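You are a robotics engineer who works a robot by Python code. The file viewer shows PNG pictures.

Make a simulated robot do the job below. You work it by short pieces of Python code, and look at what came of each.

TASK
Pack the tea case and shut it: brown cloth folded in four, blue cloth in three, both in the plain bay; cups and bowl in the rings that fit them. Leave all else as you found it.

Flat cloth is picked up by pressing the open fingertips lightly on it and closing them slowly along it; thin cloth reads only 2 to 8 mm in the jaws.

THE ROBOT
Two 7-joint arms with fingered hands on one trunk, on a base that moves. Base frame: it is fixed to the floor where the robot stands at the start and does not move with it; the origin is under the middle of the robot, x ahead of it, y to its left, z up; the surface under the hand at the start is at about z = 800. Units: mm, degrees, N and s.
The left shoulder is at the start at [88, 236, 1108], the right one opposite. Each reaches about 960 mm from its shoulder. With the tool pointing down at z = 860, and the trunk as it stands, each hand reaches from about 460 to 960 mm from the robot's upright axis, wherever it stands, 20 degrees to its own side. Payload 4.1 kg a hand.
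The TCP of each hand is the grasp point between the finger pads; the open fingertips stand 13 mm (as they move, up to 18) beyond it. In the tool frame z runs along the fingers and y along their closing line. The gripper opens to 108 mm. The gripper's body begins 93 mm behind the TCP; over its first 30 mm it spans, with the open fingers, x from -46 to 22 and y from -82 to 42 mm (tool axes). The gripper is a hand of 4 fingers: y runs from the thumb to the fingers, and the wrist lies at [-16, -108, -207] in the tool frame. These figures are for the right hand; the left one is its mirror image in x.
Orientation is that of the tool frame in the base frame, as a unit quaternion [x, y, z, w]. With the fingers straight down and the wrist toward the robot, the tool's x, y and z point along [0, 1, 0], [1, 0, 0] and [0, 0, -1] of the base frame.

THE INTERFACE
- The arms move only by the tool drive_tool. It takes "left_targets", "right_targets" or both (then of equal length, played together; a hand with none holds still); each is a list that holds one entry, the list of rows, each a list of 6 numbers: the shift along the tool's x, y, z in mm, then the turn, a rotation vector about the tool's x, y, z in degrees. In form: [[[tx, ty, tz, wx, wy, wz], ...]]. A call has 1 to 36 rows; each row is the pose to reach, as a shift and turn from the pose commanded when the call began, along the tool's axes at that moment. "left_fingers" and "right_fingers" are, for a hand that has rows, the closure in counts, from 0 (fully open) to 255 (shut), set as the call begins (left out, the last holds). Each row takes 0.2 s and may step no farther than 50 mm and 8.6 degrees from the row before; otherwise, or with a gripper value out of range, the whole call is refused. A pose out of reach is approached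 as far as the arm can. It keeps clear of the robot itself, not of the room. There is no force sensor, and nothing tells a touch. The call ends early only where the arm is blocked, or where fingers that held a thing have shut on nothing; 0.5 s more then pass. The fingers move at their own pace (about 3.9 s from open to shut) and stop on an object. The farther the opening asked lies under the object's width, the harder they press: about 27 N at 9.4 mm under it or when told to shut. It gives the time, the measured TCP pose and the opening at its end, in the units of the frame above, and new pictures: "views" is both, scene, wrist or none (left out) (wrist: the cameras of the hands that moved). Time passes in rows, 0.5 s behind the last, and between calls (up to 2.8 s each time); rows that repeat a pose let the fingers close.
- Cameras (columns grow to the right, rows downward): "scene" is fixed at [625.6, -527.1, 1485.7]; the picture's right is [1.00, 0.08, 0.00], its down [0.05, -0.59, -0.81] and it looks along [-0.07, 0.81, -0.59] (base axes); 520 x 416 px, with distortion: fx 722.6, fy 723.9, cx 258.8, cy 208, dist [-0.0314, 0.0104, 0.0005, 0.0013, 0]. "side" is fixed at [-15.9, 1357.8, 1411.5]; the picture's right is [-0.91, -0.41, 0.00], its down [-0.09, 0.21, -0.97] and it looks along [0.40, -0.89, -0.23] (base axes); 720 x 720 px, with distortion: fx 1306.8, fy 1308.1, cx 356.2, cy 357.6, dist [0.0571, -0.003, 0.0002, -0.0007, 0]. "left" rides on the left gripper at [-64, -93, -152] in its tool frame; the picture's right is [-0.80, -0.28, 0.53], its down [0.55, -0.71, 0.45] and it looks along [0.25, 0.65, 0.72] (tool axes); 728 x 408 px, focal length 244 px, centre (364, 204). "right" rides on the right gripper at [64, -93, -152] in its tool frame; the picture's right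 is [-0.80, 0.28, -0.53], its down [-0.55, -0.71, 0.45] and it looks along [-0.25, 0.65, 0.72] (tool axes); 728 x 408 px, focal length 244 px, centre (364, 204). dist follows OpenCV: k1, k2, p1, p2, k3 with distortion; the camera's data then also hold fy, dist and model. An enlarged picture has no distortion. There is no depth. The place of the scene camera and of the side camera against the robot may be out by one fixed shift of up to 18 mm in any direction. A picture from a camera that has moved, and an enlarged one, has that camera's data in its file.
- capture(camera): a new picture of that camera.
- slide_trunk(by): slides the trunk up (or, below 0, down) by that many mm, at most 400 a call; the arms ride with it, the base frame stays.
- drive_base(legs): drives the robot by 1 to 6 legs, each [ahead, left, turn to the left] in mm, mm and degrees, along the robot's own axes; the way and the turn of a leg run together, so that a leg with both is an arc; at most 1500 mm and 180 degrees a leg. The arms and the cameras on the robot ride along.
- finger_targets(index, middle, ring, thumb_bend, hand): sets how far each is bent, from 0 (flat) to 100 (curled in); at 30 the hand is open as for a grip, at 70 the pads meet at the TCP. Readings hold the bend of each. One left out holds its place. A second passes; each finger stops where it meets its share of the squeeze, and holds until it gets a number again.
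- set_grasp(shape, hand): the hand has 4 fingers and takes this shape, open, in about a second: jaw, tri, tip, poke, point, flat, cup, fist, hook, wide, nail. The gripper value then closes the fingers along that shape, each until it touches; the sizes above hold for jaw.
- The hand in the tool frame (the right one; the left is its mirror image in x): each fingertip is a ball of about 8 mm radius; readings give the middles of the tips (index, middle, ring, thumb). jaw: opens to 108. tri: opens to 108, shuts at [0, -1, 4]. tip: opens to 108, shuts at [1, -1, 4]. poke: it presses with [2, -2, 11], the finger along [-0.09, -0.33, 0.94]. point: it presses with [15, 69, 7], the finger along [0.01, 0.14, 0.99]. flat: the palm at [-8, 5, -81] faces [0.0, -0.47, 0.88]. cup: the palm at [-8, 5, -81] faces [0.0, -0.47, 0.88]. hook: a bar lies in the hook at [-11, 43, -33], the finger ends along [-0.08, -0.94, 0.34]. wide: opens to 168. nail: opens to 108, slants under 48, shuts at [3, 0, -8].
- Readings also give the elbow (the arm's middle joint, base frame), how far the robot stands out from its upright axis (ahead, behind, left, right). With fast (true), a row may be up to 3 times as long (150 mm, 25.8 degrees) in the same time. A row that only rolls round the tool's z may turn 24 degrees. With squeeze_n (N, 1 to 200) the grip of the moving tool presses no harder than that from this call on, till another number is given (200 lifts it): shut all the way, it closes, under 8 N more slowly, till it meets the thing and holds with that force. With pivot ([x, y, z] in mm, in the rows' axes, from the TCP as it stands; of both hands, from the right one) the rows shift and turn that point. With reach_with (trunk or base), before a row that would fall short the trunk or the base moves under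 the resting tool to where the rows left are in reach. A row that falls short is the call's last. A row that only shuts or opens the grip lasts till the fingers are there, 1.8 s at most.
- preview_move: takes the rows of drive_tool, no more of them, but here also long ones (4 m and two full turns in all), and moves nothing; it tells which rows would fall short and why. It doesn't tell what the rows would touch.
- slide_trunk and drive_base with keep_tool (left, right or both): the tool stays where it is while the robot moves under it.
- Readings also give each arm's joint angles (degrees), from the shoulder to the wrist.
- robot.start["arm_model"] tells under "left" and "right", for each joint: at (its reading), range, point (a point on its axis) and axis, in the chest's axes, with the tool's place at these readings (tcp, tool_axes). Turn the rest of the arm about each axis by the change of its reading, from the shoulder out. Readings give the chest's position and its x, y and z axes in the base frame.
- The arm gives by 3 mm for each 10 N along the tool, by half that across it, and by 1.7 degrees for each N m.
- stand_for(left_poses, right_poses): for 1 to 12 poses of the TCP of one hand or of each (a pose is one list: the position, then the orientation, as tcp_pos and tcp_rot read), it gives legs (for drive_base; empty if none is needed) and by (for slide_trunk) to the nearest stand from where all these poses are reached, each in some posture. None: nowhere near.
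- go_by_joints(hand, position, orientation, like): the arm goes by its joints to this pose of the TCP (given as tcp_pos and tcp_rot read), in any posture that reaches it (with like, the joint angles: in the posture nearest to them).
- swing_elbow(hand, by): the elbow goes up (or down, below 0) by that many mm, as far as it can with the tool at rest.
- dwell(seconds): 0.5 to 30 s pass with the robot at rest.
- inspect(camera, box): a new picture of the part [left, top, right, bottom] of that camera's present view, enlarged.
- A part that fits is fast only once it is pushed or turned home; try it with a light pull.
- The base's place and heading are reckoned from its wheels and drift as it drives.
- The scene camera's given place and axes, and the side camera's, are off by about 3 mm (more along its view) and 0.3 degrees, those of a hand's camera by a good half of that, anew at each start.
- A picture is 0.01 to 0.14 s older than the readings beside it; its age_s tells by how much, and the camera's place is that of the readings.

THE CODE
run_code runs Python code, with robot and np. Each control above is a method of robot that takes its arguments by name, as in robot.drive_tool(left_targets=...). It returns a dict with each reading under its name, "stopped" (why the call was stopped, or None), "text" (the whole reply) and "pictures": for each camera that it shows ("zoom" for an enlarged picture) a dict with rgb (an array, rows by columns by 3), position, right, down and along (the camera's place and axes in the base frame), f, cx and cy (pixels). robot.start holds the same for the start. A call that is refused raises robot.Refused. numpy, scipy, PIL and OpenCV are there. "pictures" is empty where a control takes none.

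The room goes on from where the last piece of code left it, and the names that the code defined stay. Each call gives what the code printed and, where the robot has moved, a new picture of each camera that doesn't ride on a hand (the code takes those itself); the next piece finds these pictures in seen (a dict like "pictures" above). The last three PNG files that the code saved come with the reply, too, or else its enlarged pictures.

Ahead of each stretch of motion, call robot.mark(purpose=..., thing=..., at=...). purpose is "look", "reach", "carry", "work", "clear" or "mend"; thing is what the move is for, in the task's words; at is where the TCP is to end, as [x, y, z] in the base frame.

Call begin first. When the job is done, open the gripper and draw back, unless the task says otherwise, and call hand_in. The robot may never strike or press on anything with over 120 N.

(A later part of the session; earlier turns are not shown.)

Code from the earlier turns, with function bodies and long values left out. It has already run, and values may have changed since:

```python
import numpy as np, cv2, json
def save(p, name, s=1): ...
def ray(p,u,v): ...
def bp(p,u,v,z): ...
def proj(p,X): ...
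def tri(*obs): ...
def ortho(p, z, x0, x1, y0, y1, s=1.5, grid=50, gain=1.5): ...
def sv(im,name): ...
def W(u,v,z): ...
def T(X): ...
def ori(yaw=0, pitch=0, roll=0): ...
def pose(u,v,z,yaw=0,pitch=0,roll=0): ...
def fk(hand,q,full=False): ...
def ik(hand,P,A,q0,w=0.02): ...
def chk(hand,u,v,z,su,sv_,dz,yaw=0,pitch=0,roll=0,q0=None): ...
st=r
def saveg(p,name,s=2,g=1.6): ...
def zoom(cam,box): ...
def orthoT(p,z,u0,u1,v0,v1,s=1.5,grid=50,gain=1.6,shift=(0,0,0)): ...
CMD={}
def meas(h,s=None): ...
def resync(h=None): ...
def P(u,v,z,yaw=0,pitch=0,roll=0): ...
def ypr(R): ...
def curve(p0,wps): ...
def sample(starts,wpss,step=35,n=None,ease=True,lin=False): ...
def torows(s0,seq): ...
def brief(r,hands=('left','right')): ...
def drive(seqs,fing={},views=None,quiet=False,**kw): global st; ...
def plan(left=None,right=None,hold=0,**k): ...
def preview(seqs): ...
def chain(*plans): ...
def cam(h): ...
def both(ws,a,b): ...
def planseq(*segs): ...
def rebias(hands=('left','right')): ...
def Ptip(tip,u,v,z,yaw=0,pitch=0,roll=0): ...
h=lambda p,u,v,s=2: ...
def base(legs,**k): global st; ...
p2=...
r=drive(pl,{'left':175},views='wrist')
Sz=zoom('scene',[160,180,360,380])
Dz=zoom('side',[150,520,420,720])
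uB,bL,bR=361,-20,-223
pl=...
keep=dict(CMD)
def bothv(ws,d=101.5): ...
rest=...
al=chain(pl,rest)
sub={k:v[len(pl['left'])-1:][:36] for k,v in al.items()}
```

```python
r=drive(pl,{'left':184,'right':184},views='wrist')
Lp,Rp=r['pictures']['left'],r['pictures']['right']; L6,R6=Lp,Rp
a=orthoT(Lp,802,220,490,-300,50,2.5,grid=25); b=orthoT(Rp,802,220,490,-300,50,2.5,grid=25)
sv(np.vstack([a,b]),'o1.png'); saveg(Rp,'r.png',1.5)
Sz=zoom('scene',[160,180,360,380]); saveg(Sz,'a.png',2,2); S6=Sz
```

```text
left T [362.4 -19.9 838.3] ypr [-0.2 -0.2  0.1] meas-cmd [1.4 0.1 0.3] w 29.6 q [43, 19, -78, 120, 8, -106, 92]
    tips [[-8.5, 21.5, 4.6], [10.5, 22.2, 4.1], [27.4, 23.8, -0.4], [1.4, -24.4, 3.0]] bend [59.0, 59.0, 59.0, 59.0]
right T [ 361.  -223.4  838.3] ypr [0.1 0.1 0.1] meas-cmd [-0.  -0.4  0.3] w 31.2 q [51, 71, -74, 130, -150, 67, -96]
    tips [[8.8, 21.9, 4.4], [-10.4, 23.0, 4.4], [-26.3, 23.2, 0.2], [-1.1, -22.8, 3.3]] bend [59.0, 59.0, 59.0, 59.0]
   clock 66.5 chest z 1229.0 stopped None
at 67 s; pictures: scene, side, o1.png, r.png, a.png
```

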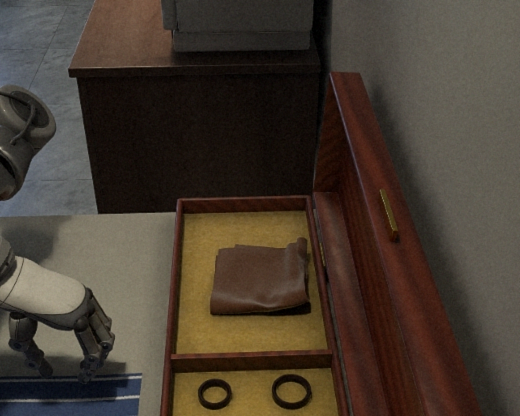

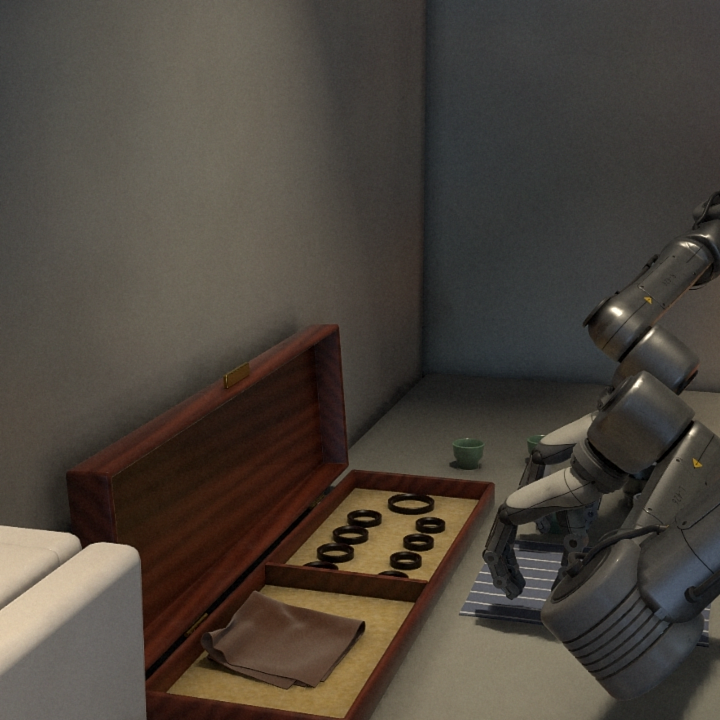

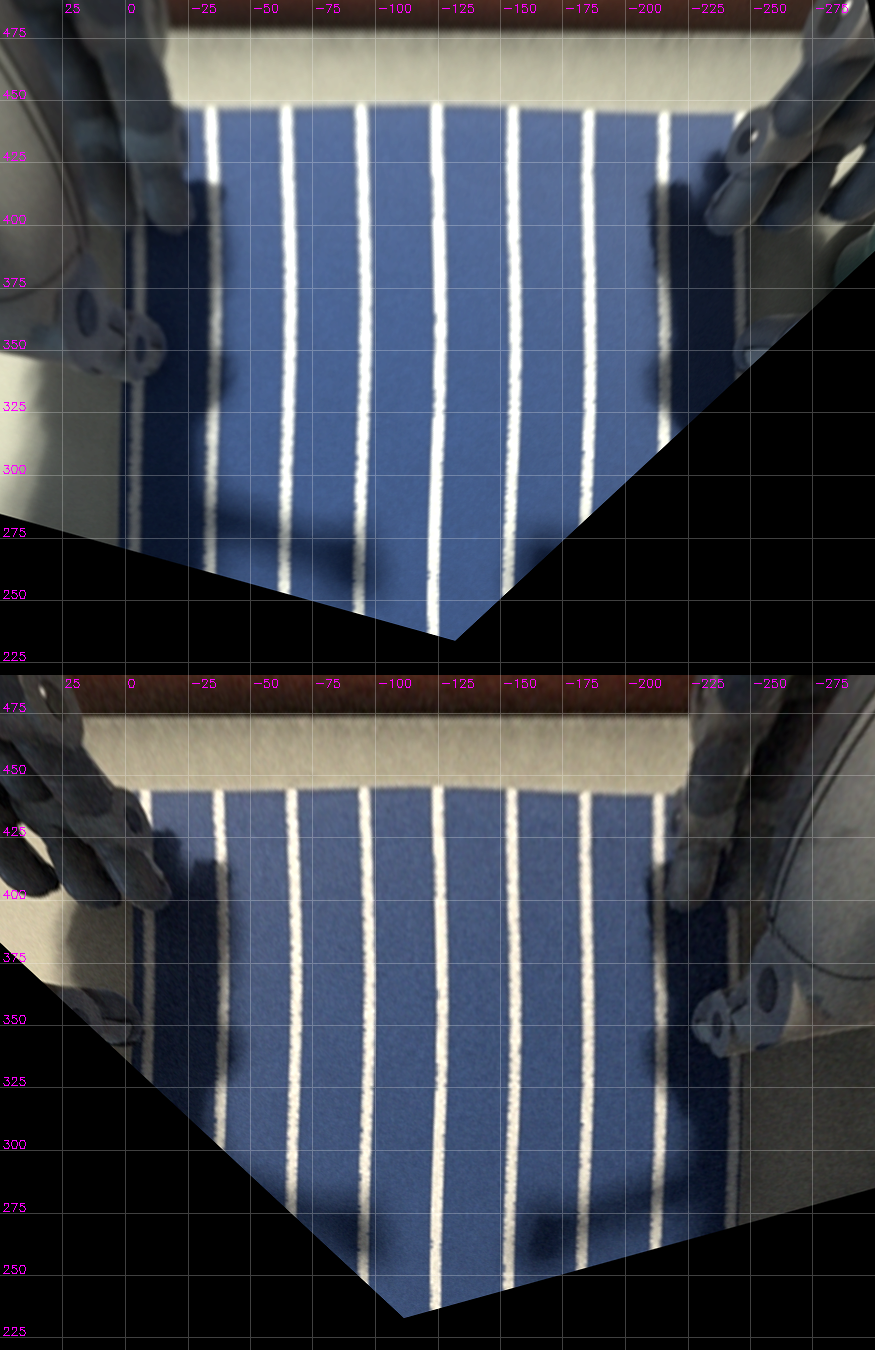

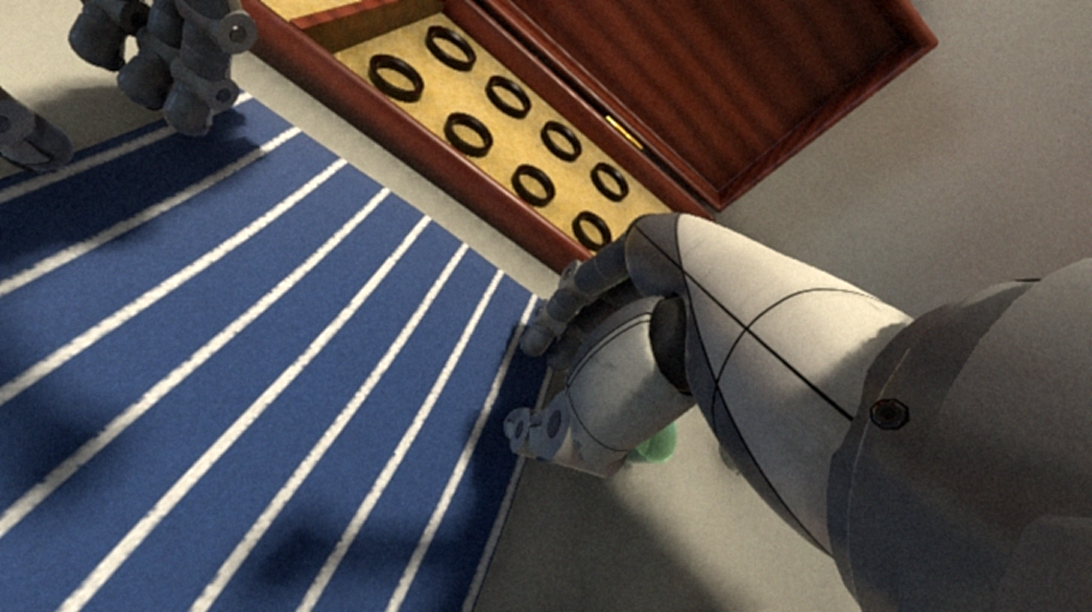

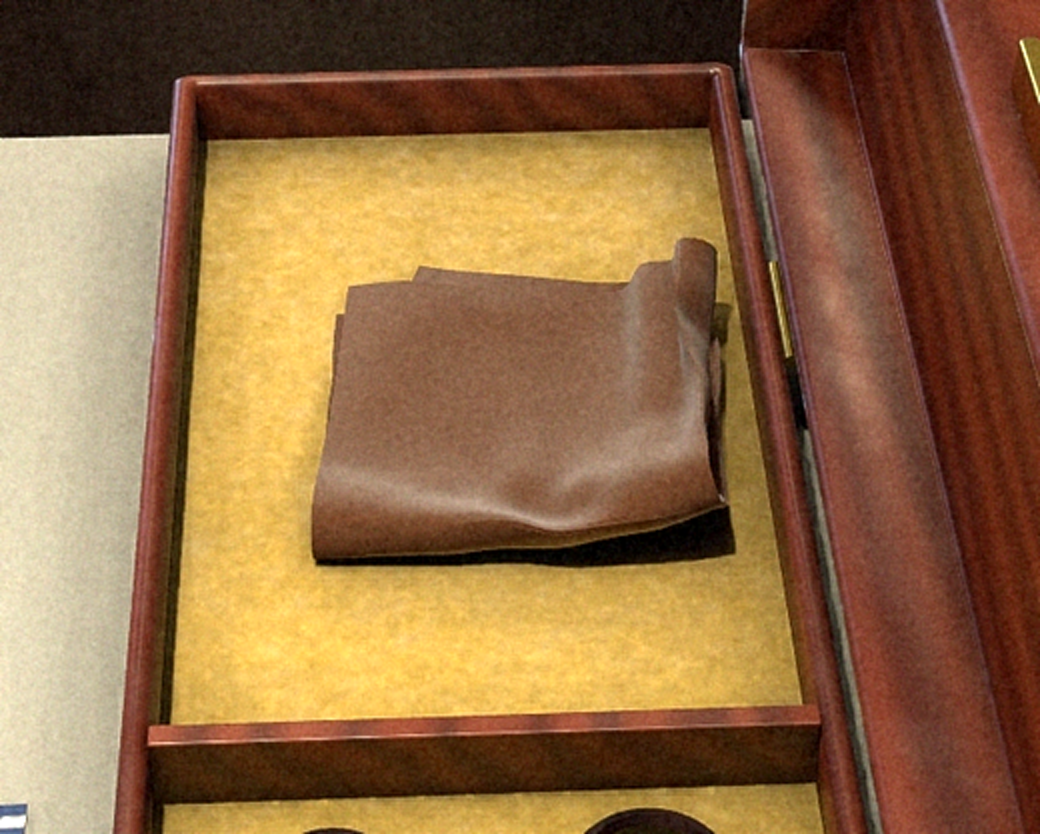

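```python
rebias(); print(st['left_elbow'],st['right_elbow'])
bL,bR=-22,-225
pl=plan(left=[P(359.7,bL,822),P(359.7,bL,810.5)],right=[P(358.8,bR,822),P(358.8,bR,810.5)],n=4,hold=1)
r=drive(pl)
dz=[meas(k)[0][2]-CMD[k][0][2] for k in ('left','right')]
print(dz)
if min(dz)>1.5:
    robot.mark(purpose='work',thing='blue cloth',at=[float(a) for a in W(359,bL,814)])
    pl=plan(left=[P(359.7,bL,810)],right=[P(358.8,bR,810)],n=1,hold=7)
    r=drive(pl,{'left':255,'right':255},views='wrist')
    saveg(r['pictures']['left'],'l.png',1.5);saveg(r['pictures']['right'],'r.png',1.5)
```

```text
[198.0, 353.0, 965.0] [234.0, -511.0, 1181.0]
left T [359.4 -22.1 813.5] ypr [-0.2 -0.   0. ] meas-cmd [-0.3 -0.1  3. ] w 30.7 q [41, 19, -79, 117, 5, -102, 92]
    tips [[-8.5, 21.5, 4.6], [10.5, 22.2, 4.1], [27.4, 23.8, -0.4], [1.4, -24.4, 3.0]] bend [59.0, 59.0, 59.0, 59.0]
right T [ 359.6 -224.6  813.4] ypr [0.1 0.2 0.1] meas-cmd [0.8 0.4 2.9] w 30.7 q [48, 70, -74, 128, -154, 66, -96]
    tips [[8.8, 21.9, 4.4], [-9.9, 21.5, 3.7], [-26.3, 23.2, 0.2], [-1.1, -22.8, 3.3]] bend [60.0, 59.0, 59.0, 58.0]
   clock 68.0 chest z 1229.3 stopped None
[np.float64(3.0), np.float64(2.8999999999999773)]
left T [359.4 -22.6 814.3] ypr [-0.2 -0.  -0.2] meas-cmd [-0.3 -0.6  4.3] w 0.0 q [41, 19, -79, 117, 5, -102, 92]
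    tips [[-7.8, 3.8, 4.4], [9.7, 3.1, 3.2], [27.0, 0.1, 1.0], [-1.4, -6.2, 4.2]] bend [70.0, 71.0, 71.0, 70.0]
right T [ 359.2 -223.2  813.3] ypr [0.2 0.1 0.2] meas-cmd [0.4 1.8 3.3] w 0.0 q [48, 70, -74, 128, -154, 66, -96]
    tips [[10.4, 1.3, 3.7], [-12.2, 4.8, 4.3], [-26.7, 0.9, 0.3], [1.2, -10.3, 3.4]] bend [71.0, 71.0, 71.0, 69.0]
   clock 71.9 chest z 1229.1 stopped None
at 72 s; pictures: scene, side, l.png, r.png
```

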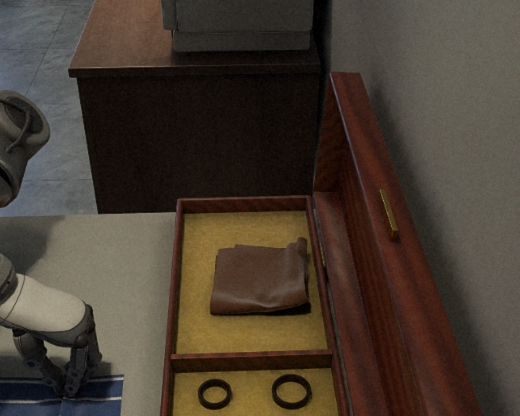

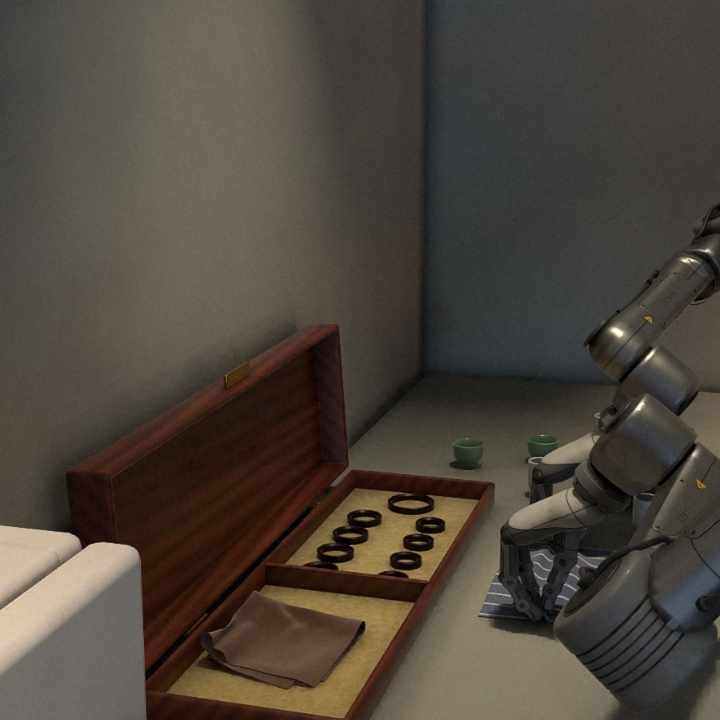

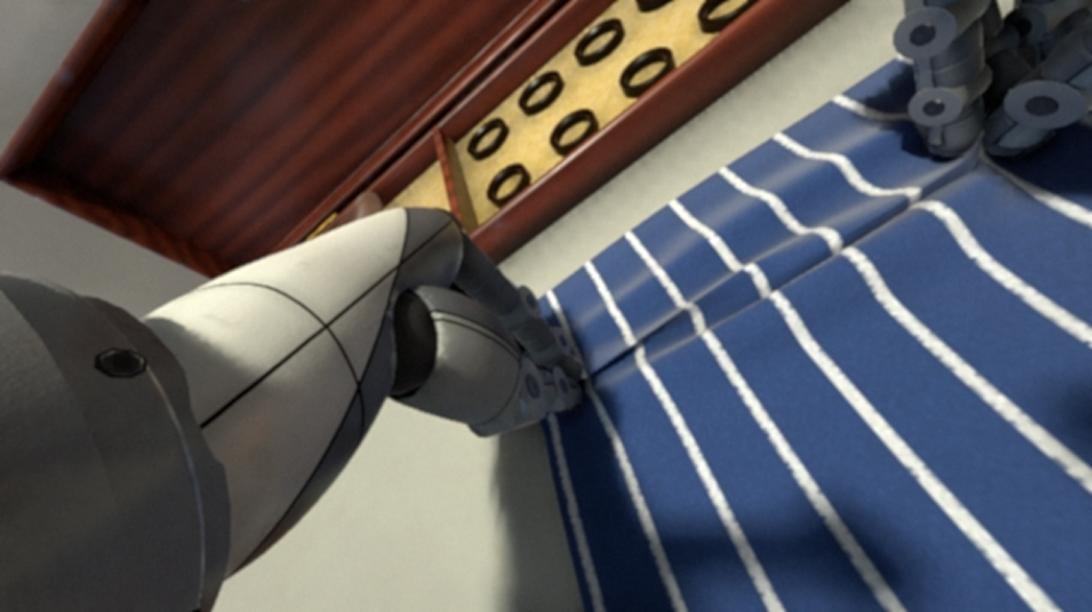

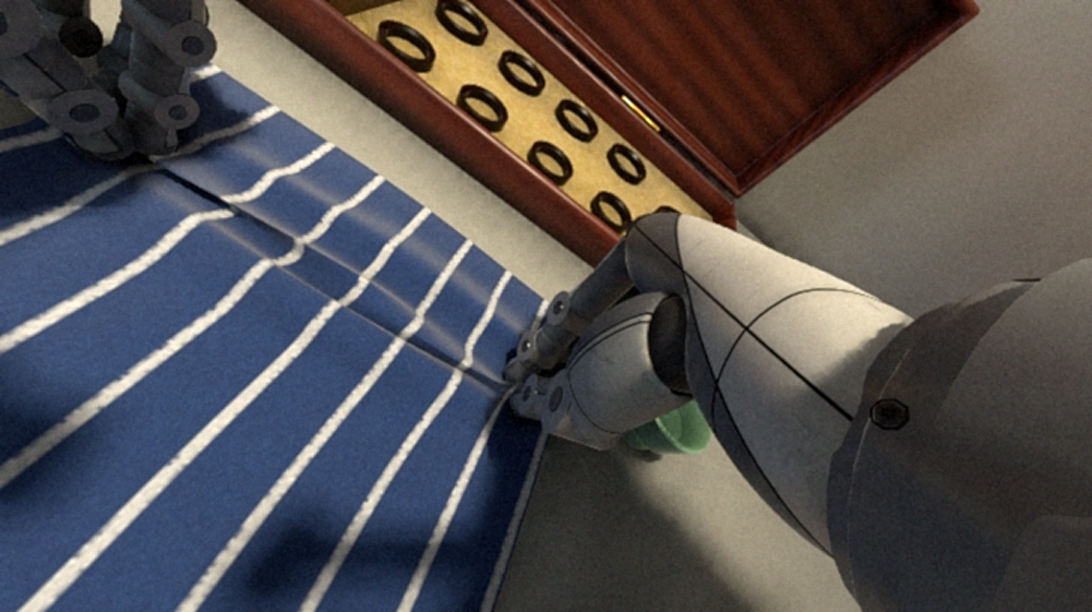

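```python
Lp,Rp=r['pictures']['left'],r['pictures']['right']
a=orthoT(Lp,801.5,220,490,-300,50,2,grid=25); b=orthoT(Rp,801.5,220,490,-300,50,2,grid=25)
sv(np.vstack([a,b]),'o1.png')
pl=plan(left=[P(359.7,bL+1,830),P(360,bL+2,865,0,-6)],right=[P(358.8,bR,830),P(360,bR-1,865,0,-6)],n=6)
r=drive(pl,views='wrist')
saveg(r['pictures']['left'],'l.png',1.5);saveg(r['pictures']['right'],'r.png',1.5)
```

```text
left T [359.2 -20.5 865.5] ypr [-0.2 -6.3  0.1] meas-cmd [-0.8 -0.5  0.5] w 0.0 q [44, 18, -71, 122, 17, -110, 90]
    tips [[-9.2, 4.3, 5.7], [7.3, 5.0, 5.0], [27.0, 0.1, 1.0], [-2.7, -4.9, 4.4]] bend [70.0, 70.0, 71.0, 70.0]
right T [ 360.1 -224.5  865.4] ypr [ 0.1 -6.   0.4] meas-cmd [0.1 1.5 0.4] w 0.0 q [56, 74, -73, 128, -137, 66, -102]
    tips [[9.8, 1.6, 4.5], [-12.2, 4.8, 4.3], [-26.7, 0.9, 0.3], [0.8, -9.2, 2.8]] bend [70.0, 71.0, 71.0, 69.0]
   clock 73.6 chest z 1227.6 stopped None
at 74 s; pictures: scene, side, o1.png, l.png, r.png
```

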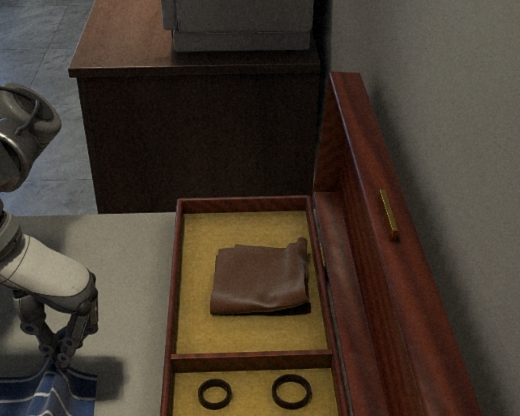

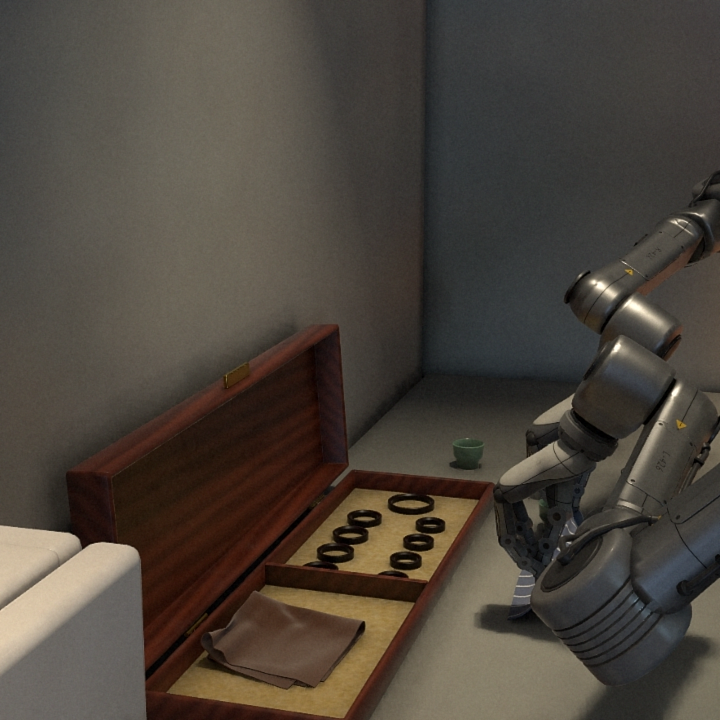

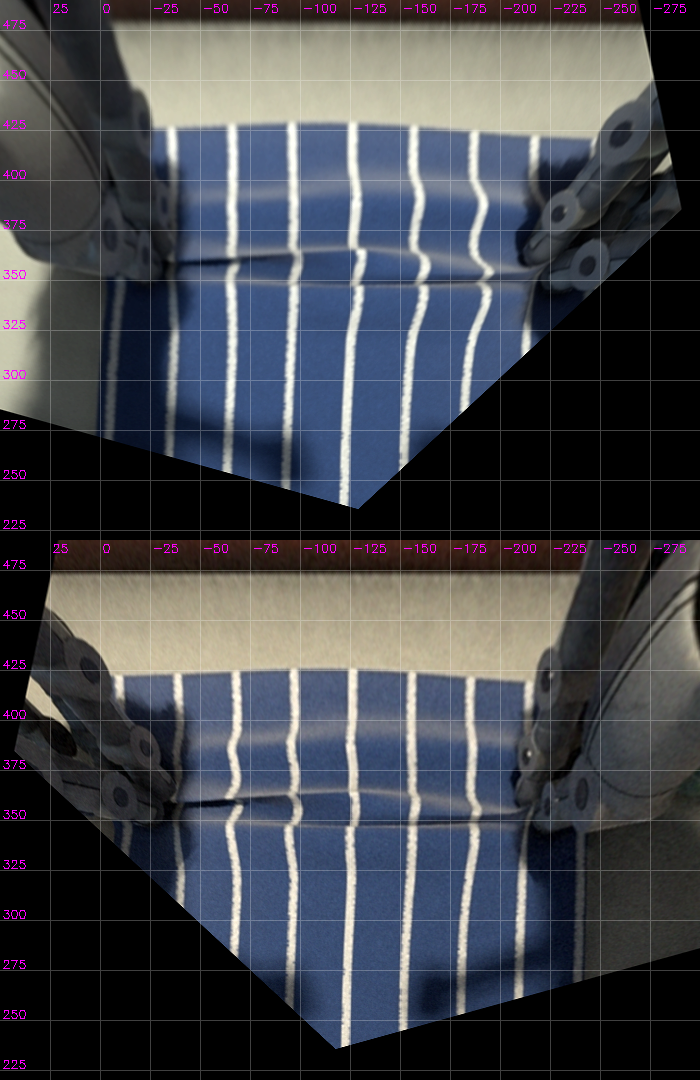

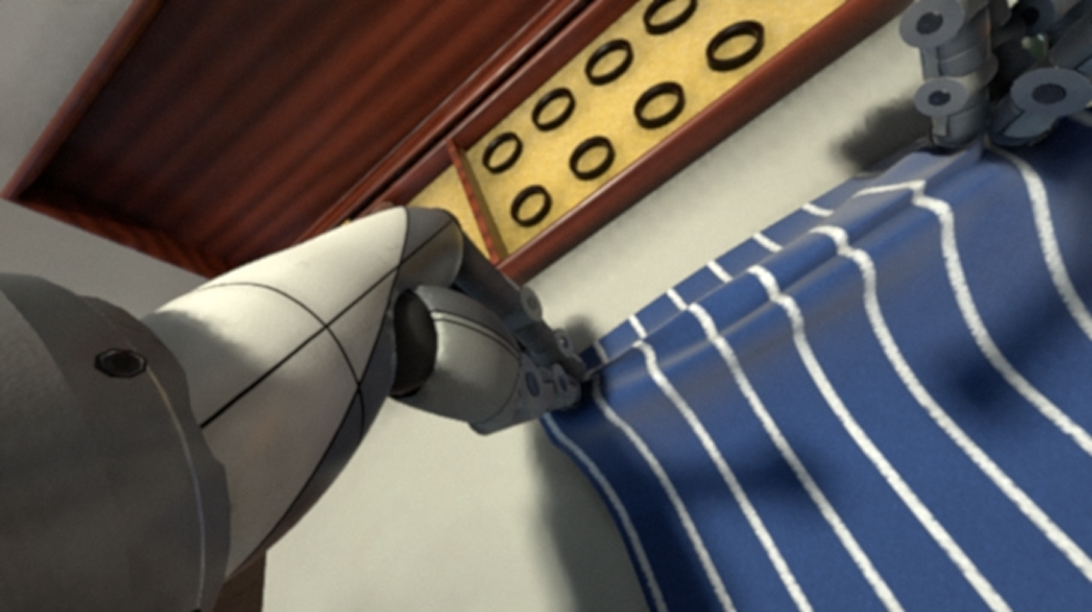

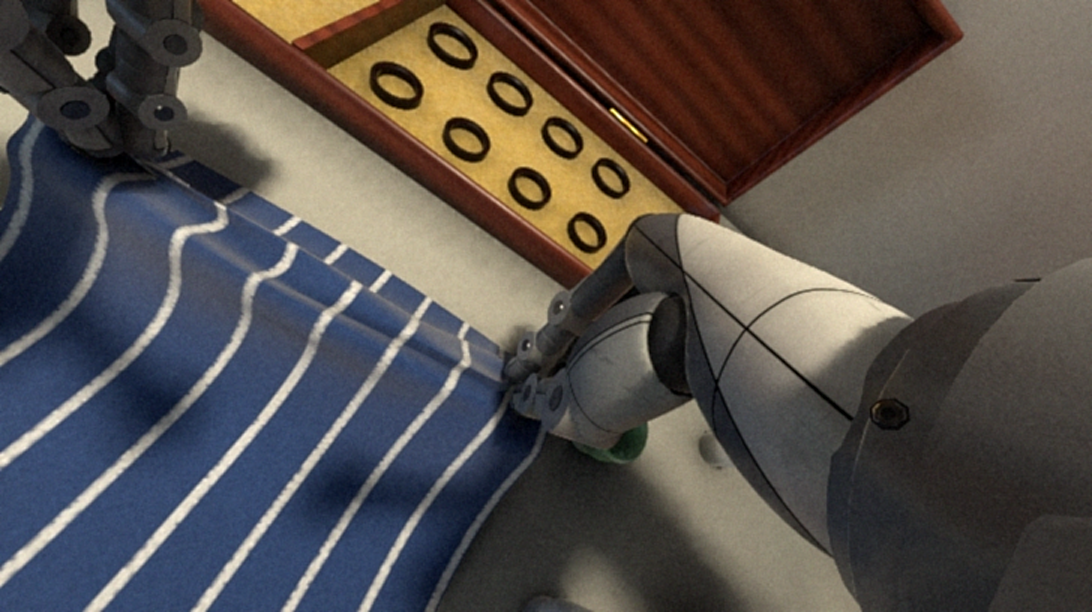

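```python
robot.mark(purpose='carry',thing='blue cloth',at=[float(a) for a in W(592,261,1015)])
D_=101.7
pl=plan(**bothv([(368,-122,945,-16),(390,-108,1020,-20),(470,15,1044,-18),(565,135,1038,-12),(594,160,1016,-8)],D_),n=24)
pv=preview(pl)
if 'every row' in pv['text']:
    r=drive(pl,views='wrist')
    saveg(r['pictures']['left'],'l.png',1.5)
    Sz=zoom('scene',[130,80,400,380]); saveg(Sz,'a.png',2,2)
    Dz=zoom('side',[130,430,420,720]); saveg(Dz,'b.png',1.4,2)
```

```text
24 rows: every row is in reach
left fingertips at the last pose, as now bent (base frame): [[563.0, 323.0, 1010.0], [556.0, 346.0, 1011.0], [552.0, 359.0, 1016.0], [555.0, 330.0, 1013.0]]
right fingertips at the last pose, as now bent (base frame): [[583.0, 141.0, 1012.0], [588.0, 119.0, 1012.0], [587.0, 104.0, 1015.0], [573.0, 130.0, 1015.0]]
left T [ 593.2  262.  1015.2] ypr [-0.2 -8.3 -0.3] meas-cmd [-0.8  0.3 -0.8] w 0.0 q [66, 59, -60, 106, 60, -77, 62]
    tips [[-9.8, 6.1, 5.4], [10.1, 3.2, 4.3], [27.3, 4.3, -0.7], [-1.3, -3.7, 0.5]] bend [69.0, 71.0, 71.0, 72.0]
right T [ 594.    58.3 1016. ] ypr [-0.  -8.2 -0.2] meas-cmd [0. 0. 0.] w 0.0 q [89, 29, -73, 70, -113, 76, -119]
    tips [[9.8, 1.6, 4.5], [-10.5, 3.4, 4.1], [-26.7, 0.9, 0.3], [0.9, -8.6, 2.9]] bend [70.0, 71.0, 71.0, 70.0]
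   clock 80.2 chest z 1227.5 stopped None
at 80 s; pictures: scene, side, l.png, a.png, b.png
```

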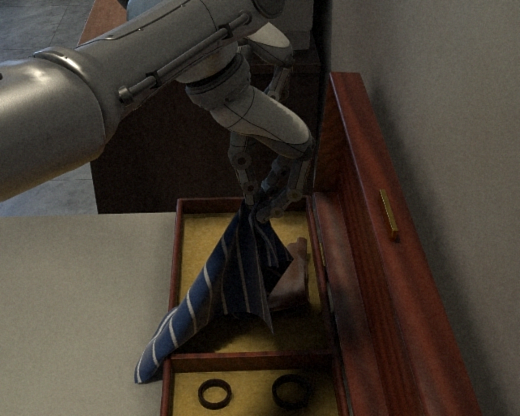

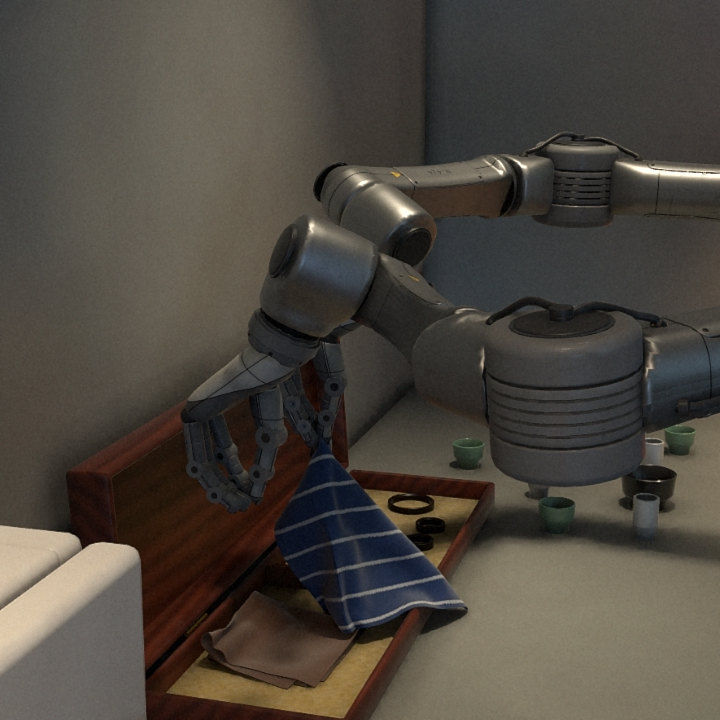

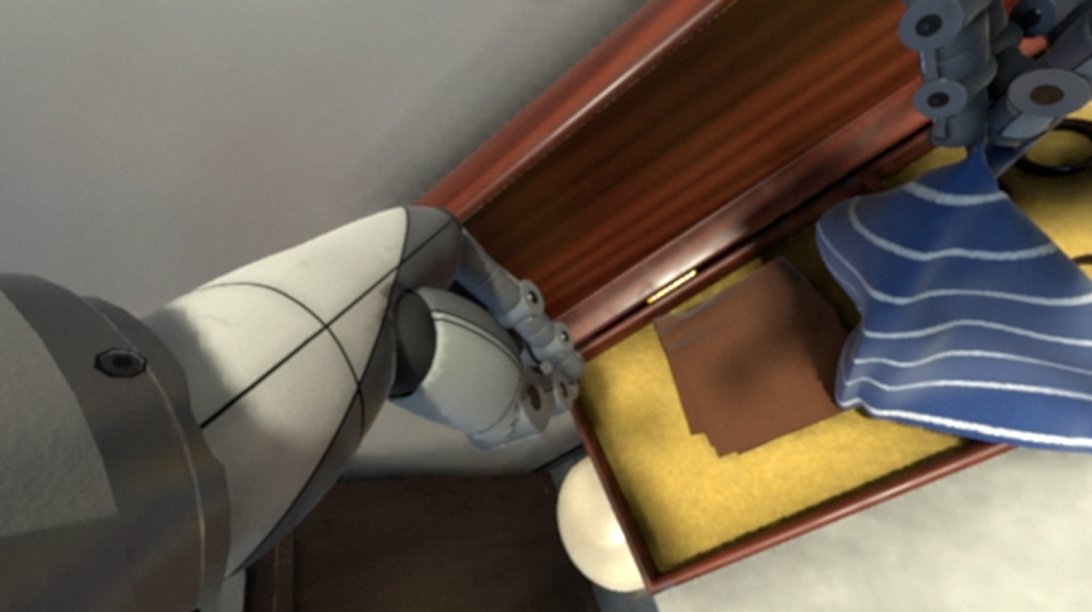

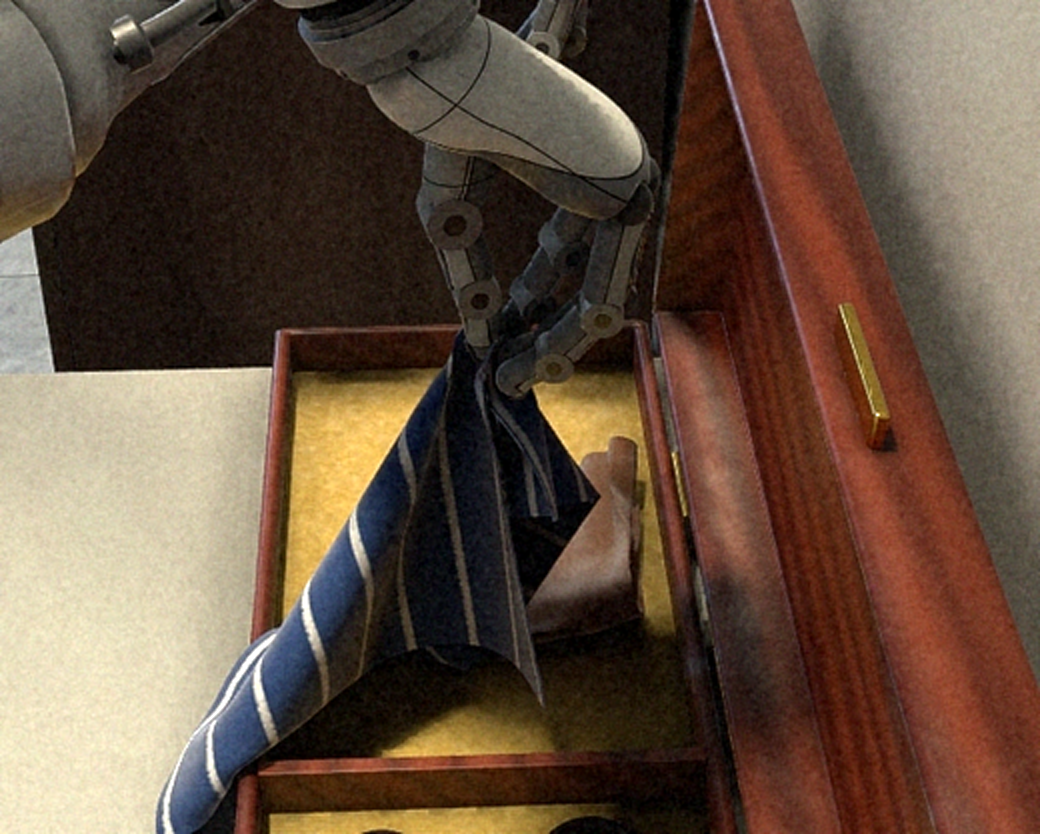

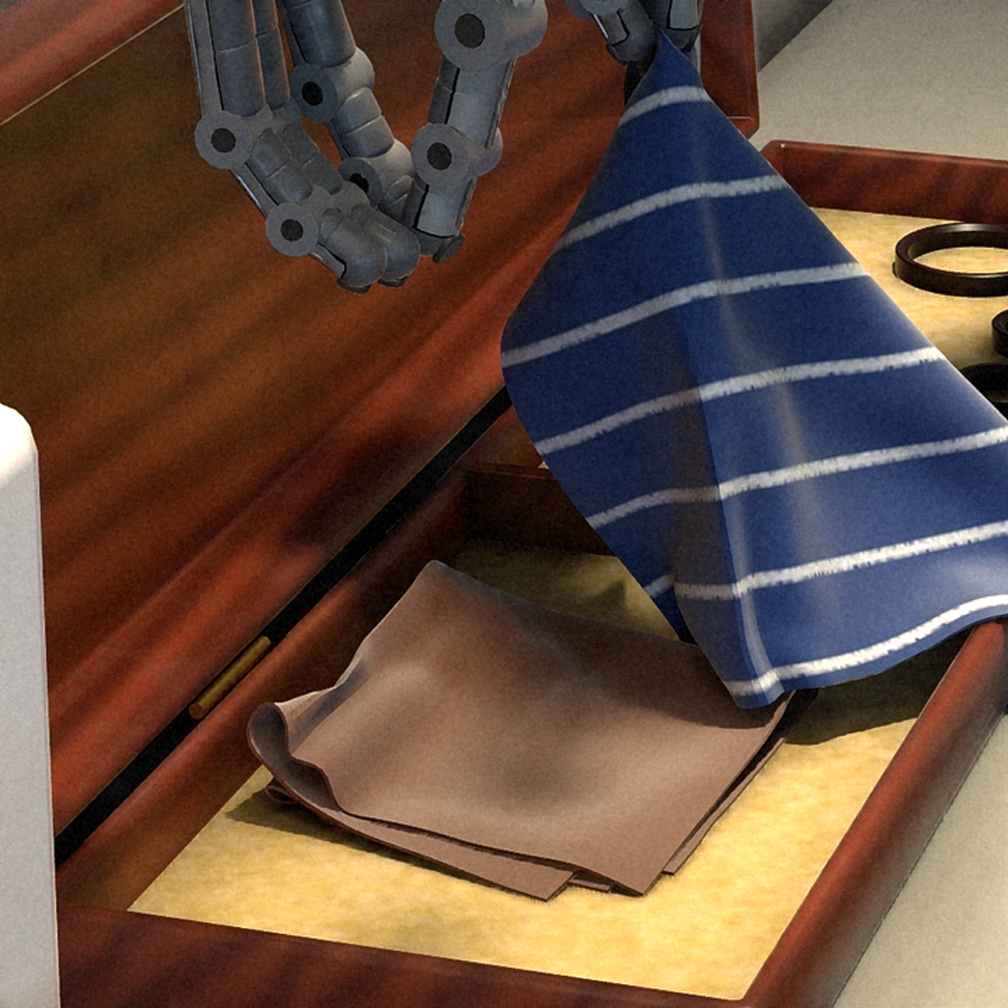

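```python
rebias()
robot.mark(purpose='mend',thing='blue cloth',at=[float(a) for a in W(359,-215,865)])
p1=plan(left=[P(540,275,1040,0,-12),P(420,290,1040,0,-18),P(360,290,1020,0,-22)],right=[P(540,62,1075,0,-12),P(420,55,1095,0,-20),P(300,45,1085,0,-25)],n=14)
keep=dict(CMD); CMD.update({k:p1[k][-1] for k in p1})
p2=plan(left=[P(355,260,1000,0,-20),P(350,170,965,0,-15),P(350,80,935,0,-10)],right=[P(285,-30,1020,0,-25),P(315,-130,935,0,-20),P(359,-215,865,0,-10)],n=16)
CMD.update(keep)
pv=preview(chain(p1,p2))
if 'every row' in pv['text']:
    r=drive(p1,{'left':140},views='wrist')
    saveg(r['pictures']['left'],'l.png',1.5);saveg(r['pictures']['right'],'r.png',1.5)
```

```text
30 rows: every row is in reach
left fingertips at the last pose, as now bent (base frame): [[344.0, 112.0, 930.0], [339.0, 132.0, 931.0], [339.0, 149.0, 935.0], [334.0, 119.0, 935.0]]
right fingertips at the last pose, as now bent (base frame): [[383.0, -159.0, 861.0], [386.0, -179.0, 861.0], [387.0, -196.0, 864.0], [374.0, -169.0, 863.0]]
left T [ 360.7  290.2 1020.1] ypr [  0.2 -21.9   0.1] meas-cmd [0.7 0.2 0.1] w 48.6 q [58, 79, -54, 142, 75, -85, 77]
    tips [[-9.3, 32.0, 5.0], [10.4, 32.0, 5.5], [28.9, 31.9, -0.8], [2.8, -33.0, 2.7]] bend [52.0, 52.0, 52.0, 51.0]
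right T [ 300.    45.3 1085.3] ypr [ -0.3 -24.9  -0.2] meas-cmd [-0.   0.3  0.3] w 0.0 q [92, 37, -66, 113, -92, 96, -85]
    tips [[9.8, 1.6, 4.5], [-10.5, 3.4, 4.1], [-26.7, 0.9, 0.3], [0.9, -8.6, 2.9]] bend [70.0, 71.0, 71.0, 70.0]
   clock 83.7 chest z 1227.8 stopped None
at 84 s; pictures: scene, side, l.png, r.png
```

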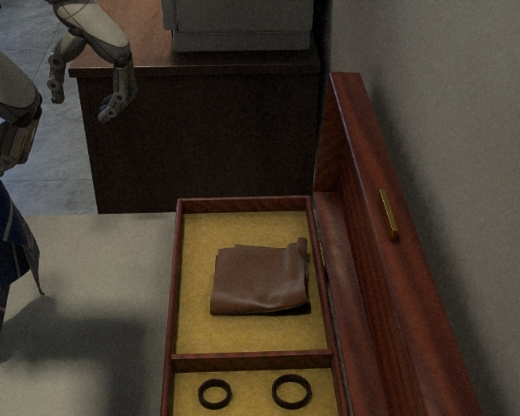

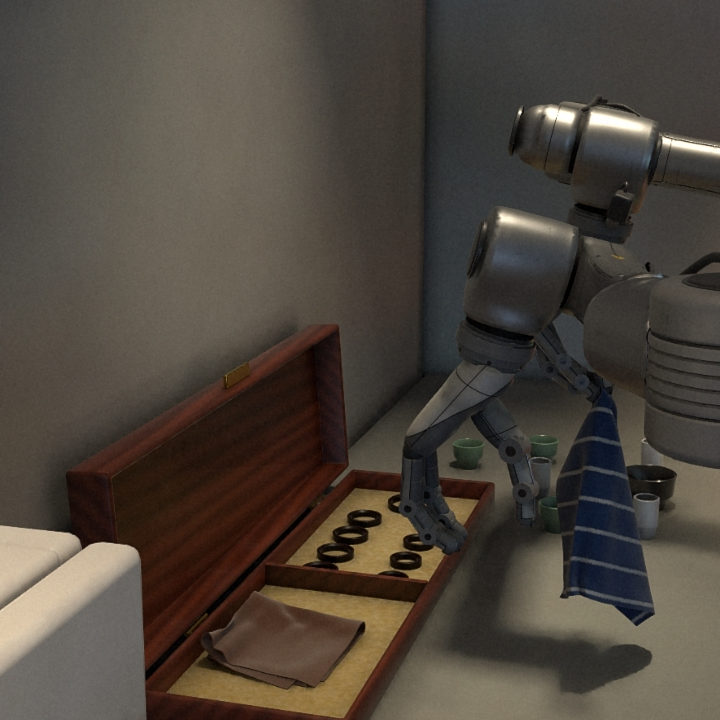

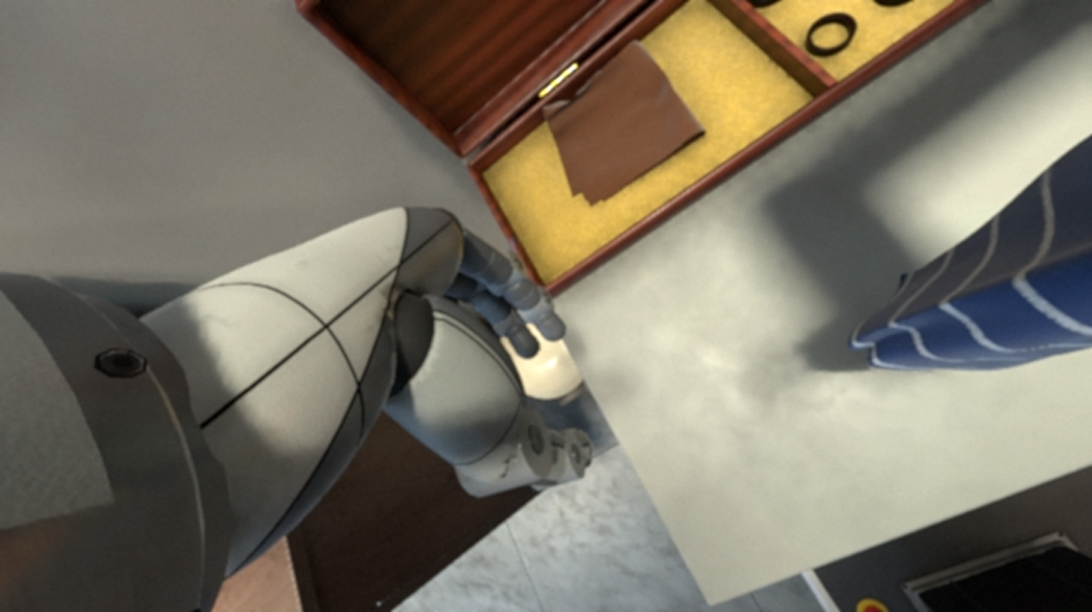

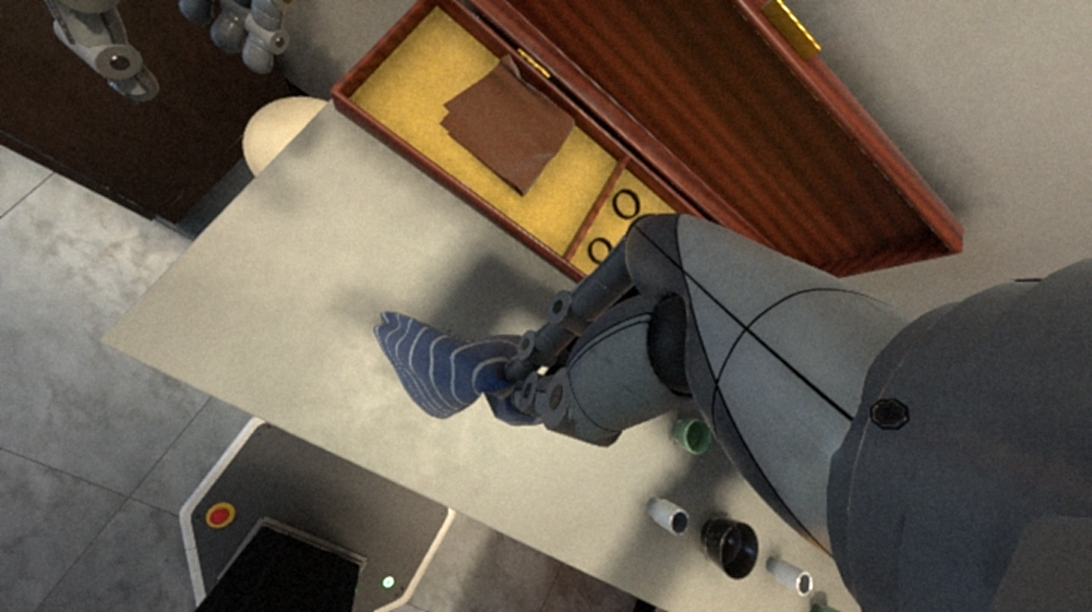

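```python
L7,R7=r['pictures']['left'],r['pictures']['right']
D7=zoom('side',[470,370,720,650]); saveg(D7,'b.png',1.5,2.2)
S7=zoom('scene',[0,160,150,360]); saveg(S7,'a.png',2,2.5)
R7z=zoom('right',[230,180,410,300]); saveg(R7z,'c.png',1.6,2)
```

```text
at 88 s; pictures: b.png, a.png, c.png
```

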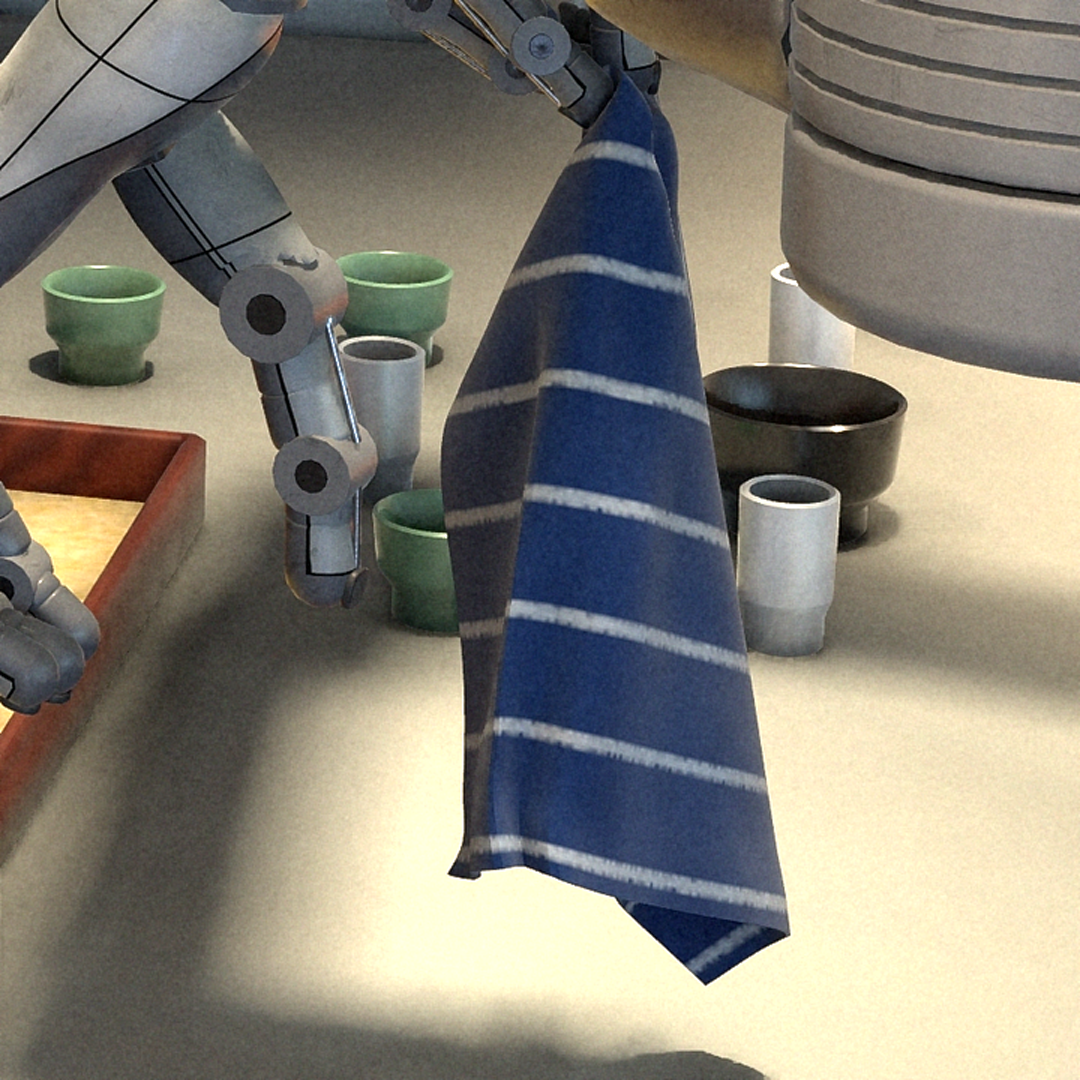

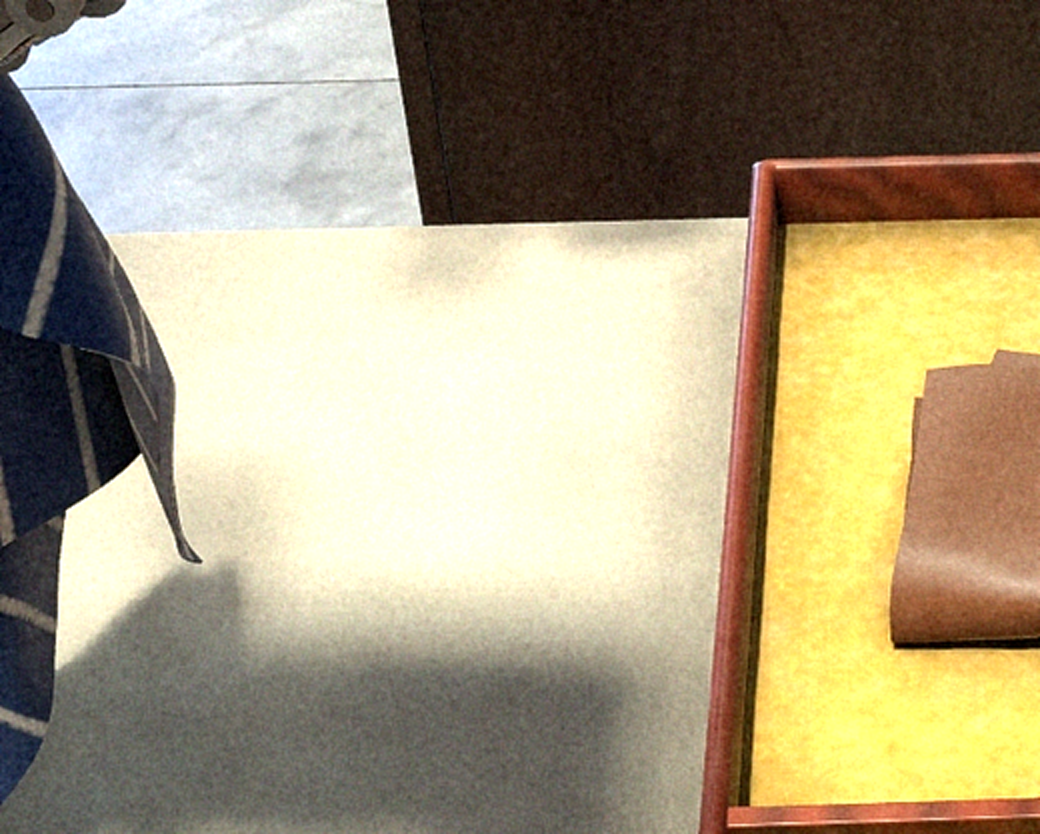

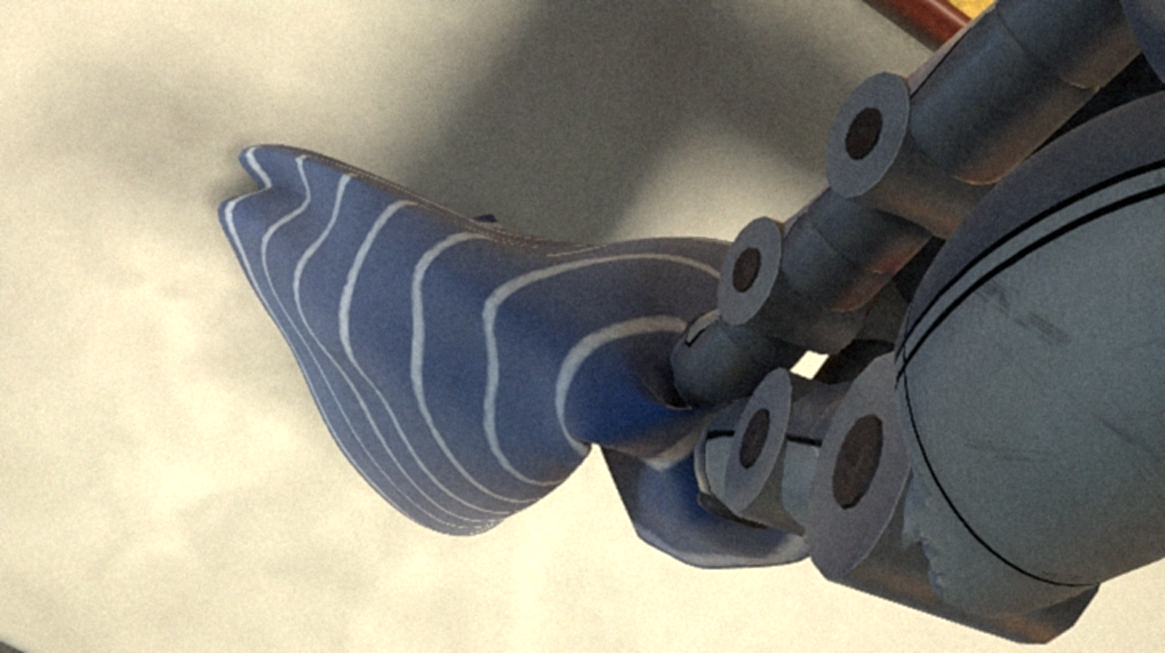

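```python
L7z=zoom('left',[540,120,728,280]); saveg(L7z,'a.png',1.8,2)
print({k:v for k,v in L7z.items() if k!='rgb'},L7z['rgb'].shape)
for nm,o in [('M far',[h(R7z,243,153,1.6),h(L7,850,345,1.5)]),('M near',[h(R7z,221,208,1.6),h(L7,868,363,1.5)]),('far corner',[h(R7z,492,216,1.6),h(L7,904,274,1.5)])]:
    X,e=tri(*o); print(nm,T(X).round(),e, proj(D7,X)*1.5)
```

```text
{'position': array([ 302.1,  264.4, 1195.5]), 'right': array([-0.3587, -0.8492, -0.3877]), 'down': array([-0.8833,  0.443 , -0.1532]), 'along': array([ 0.3019,  0.2875, -0.909 ]), 'f': 623.5, 'cx': -200.2, 'cy': 214.2, 'age_s': 0.035} (408, 728, 3)
M far [301. 139. 895.] [1.6, 1.6] [[497.30259779 855.10464228]]
M near [287. 136. 889.] [2.0, 2.0] [[555.90508424 876.7010408 ]]
far corner [323.  76. 867.] [2.0, 2.0] [[445.15691272 849.5355935 ]]
at 88 s; pictures: a.png
```

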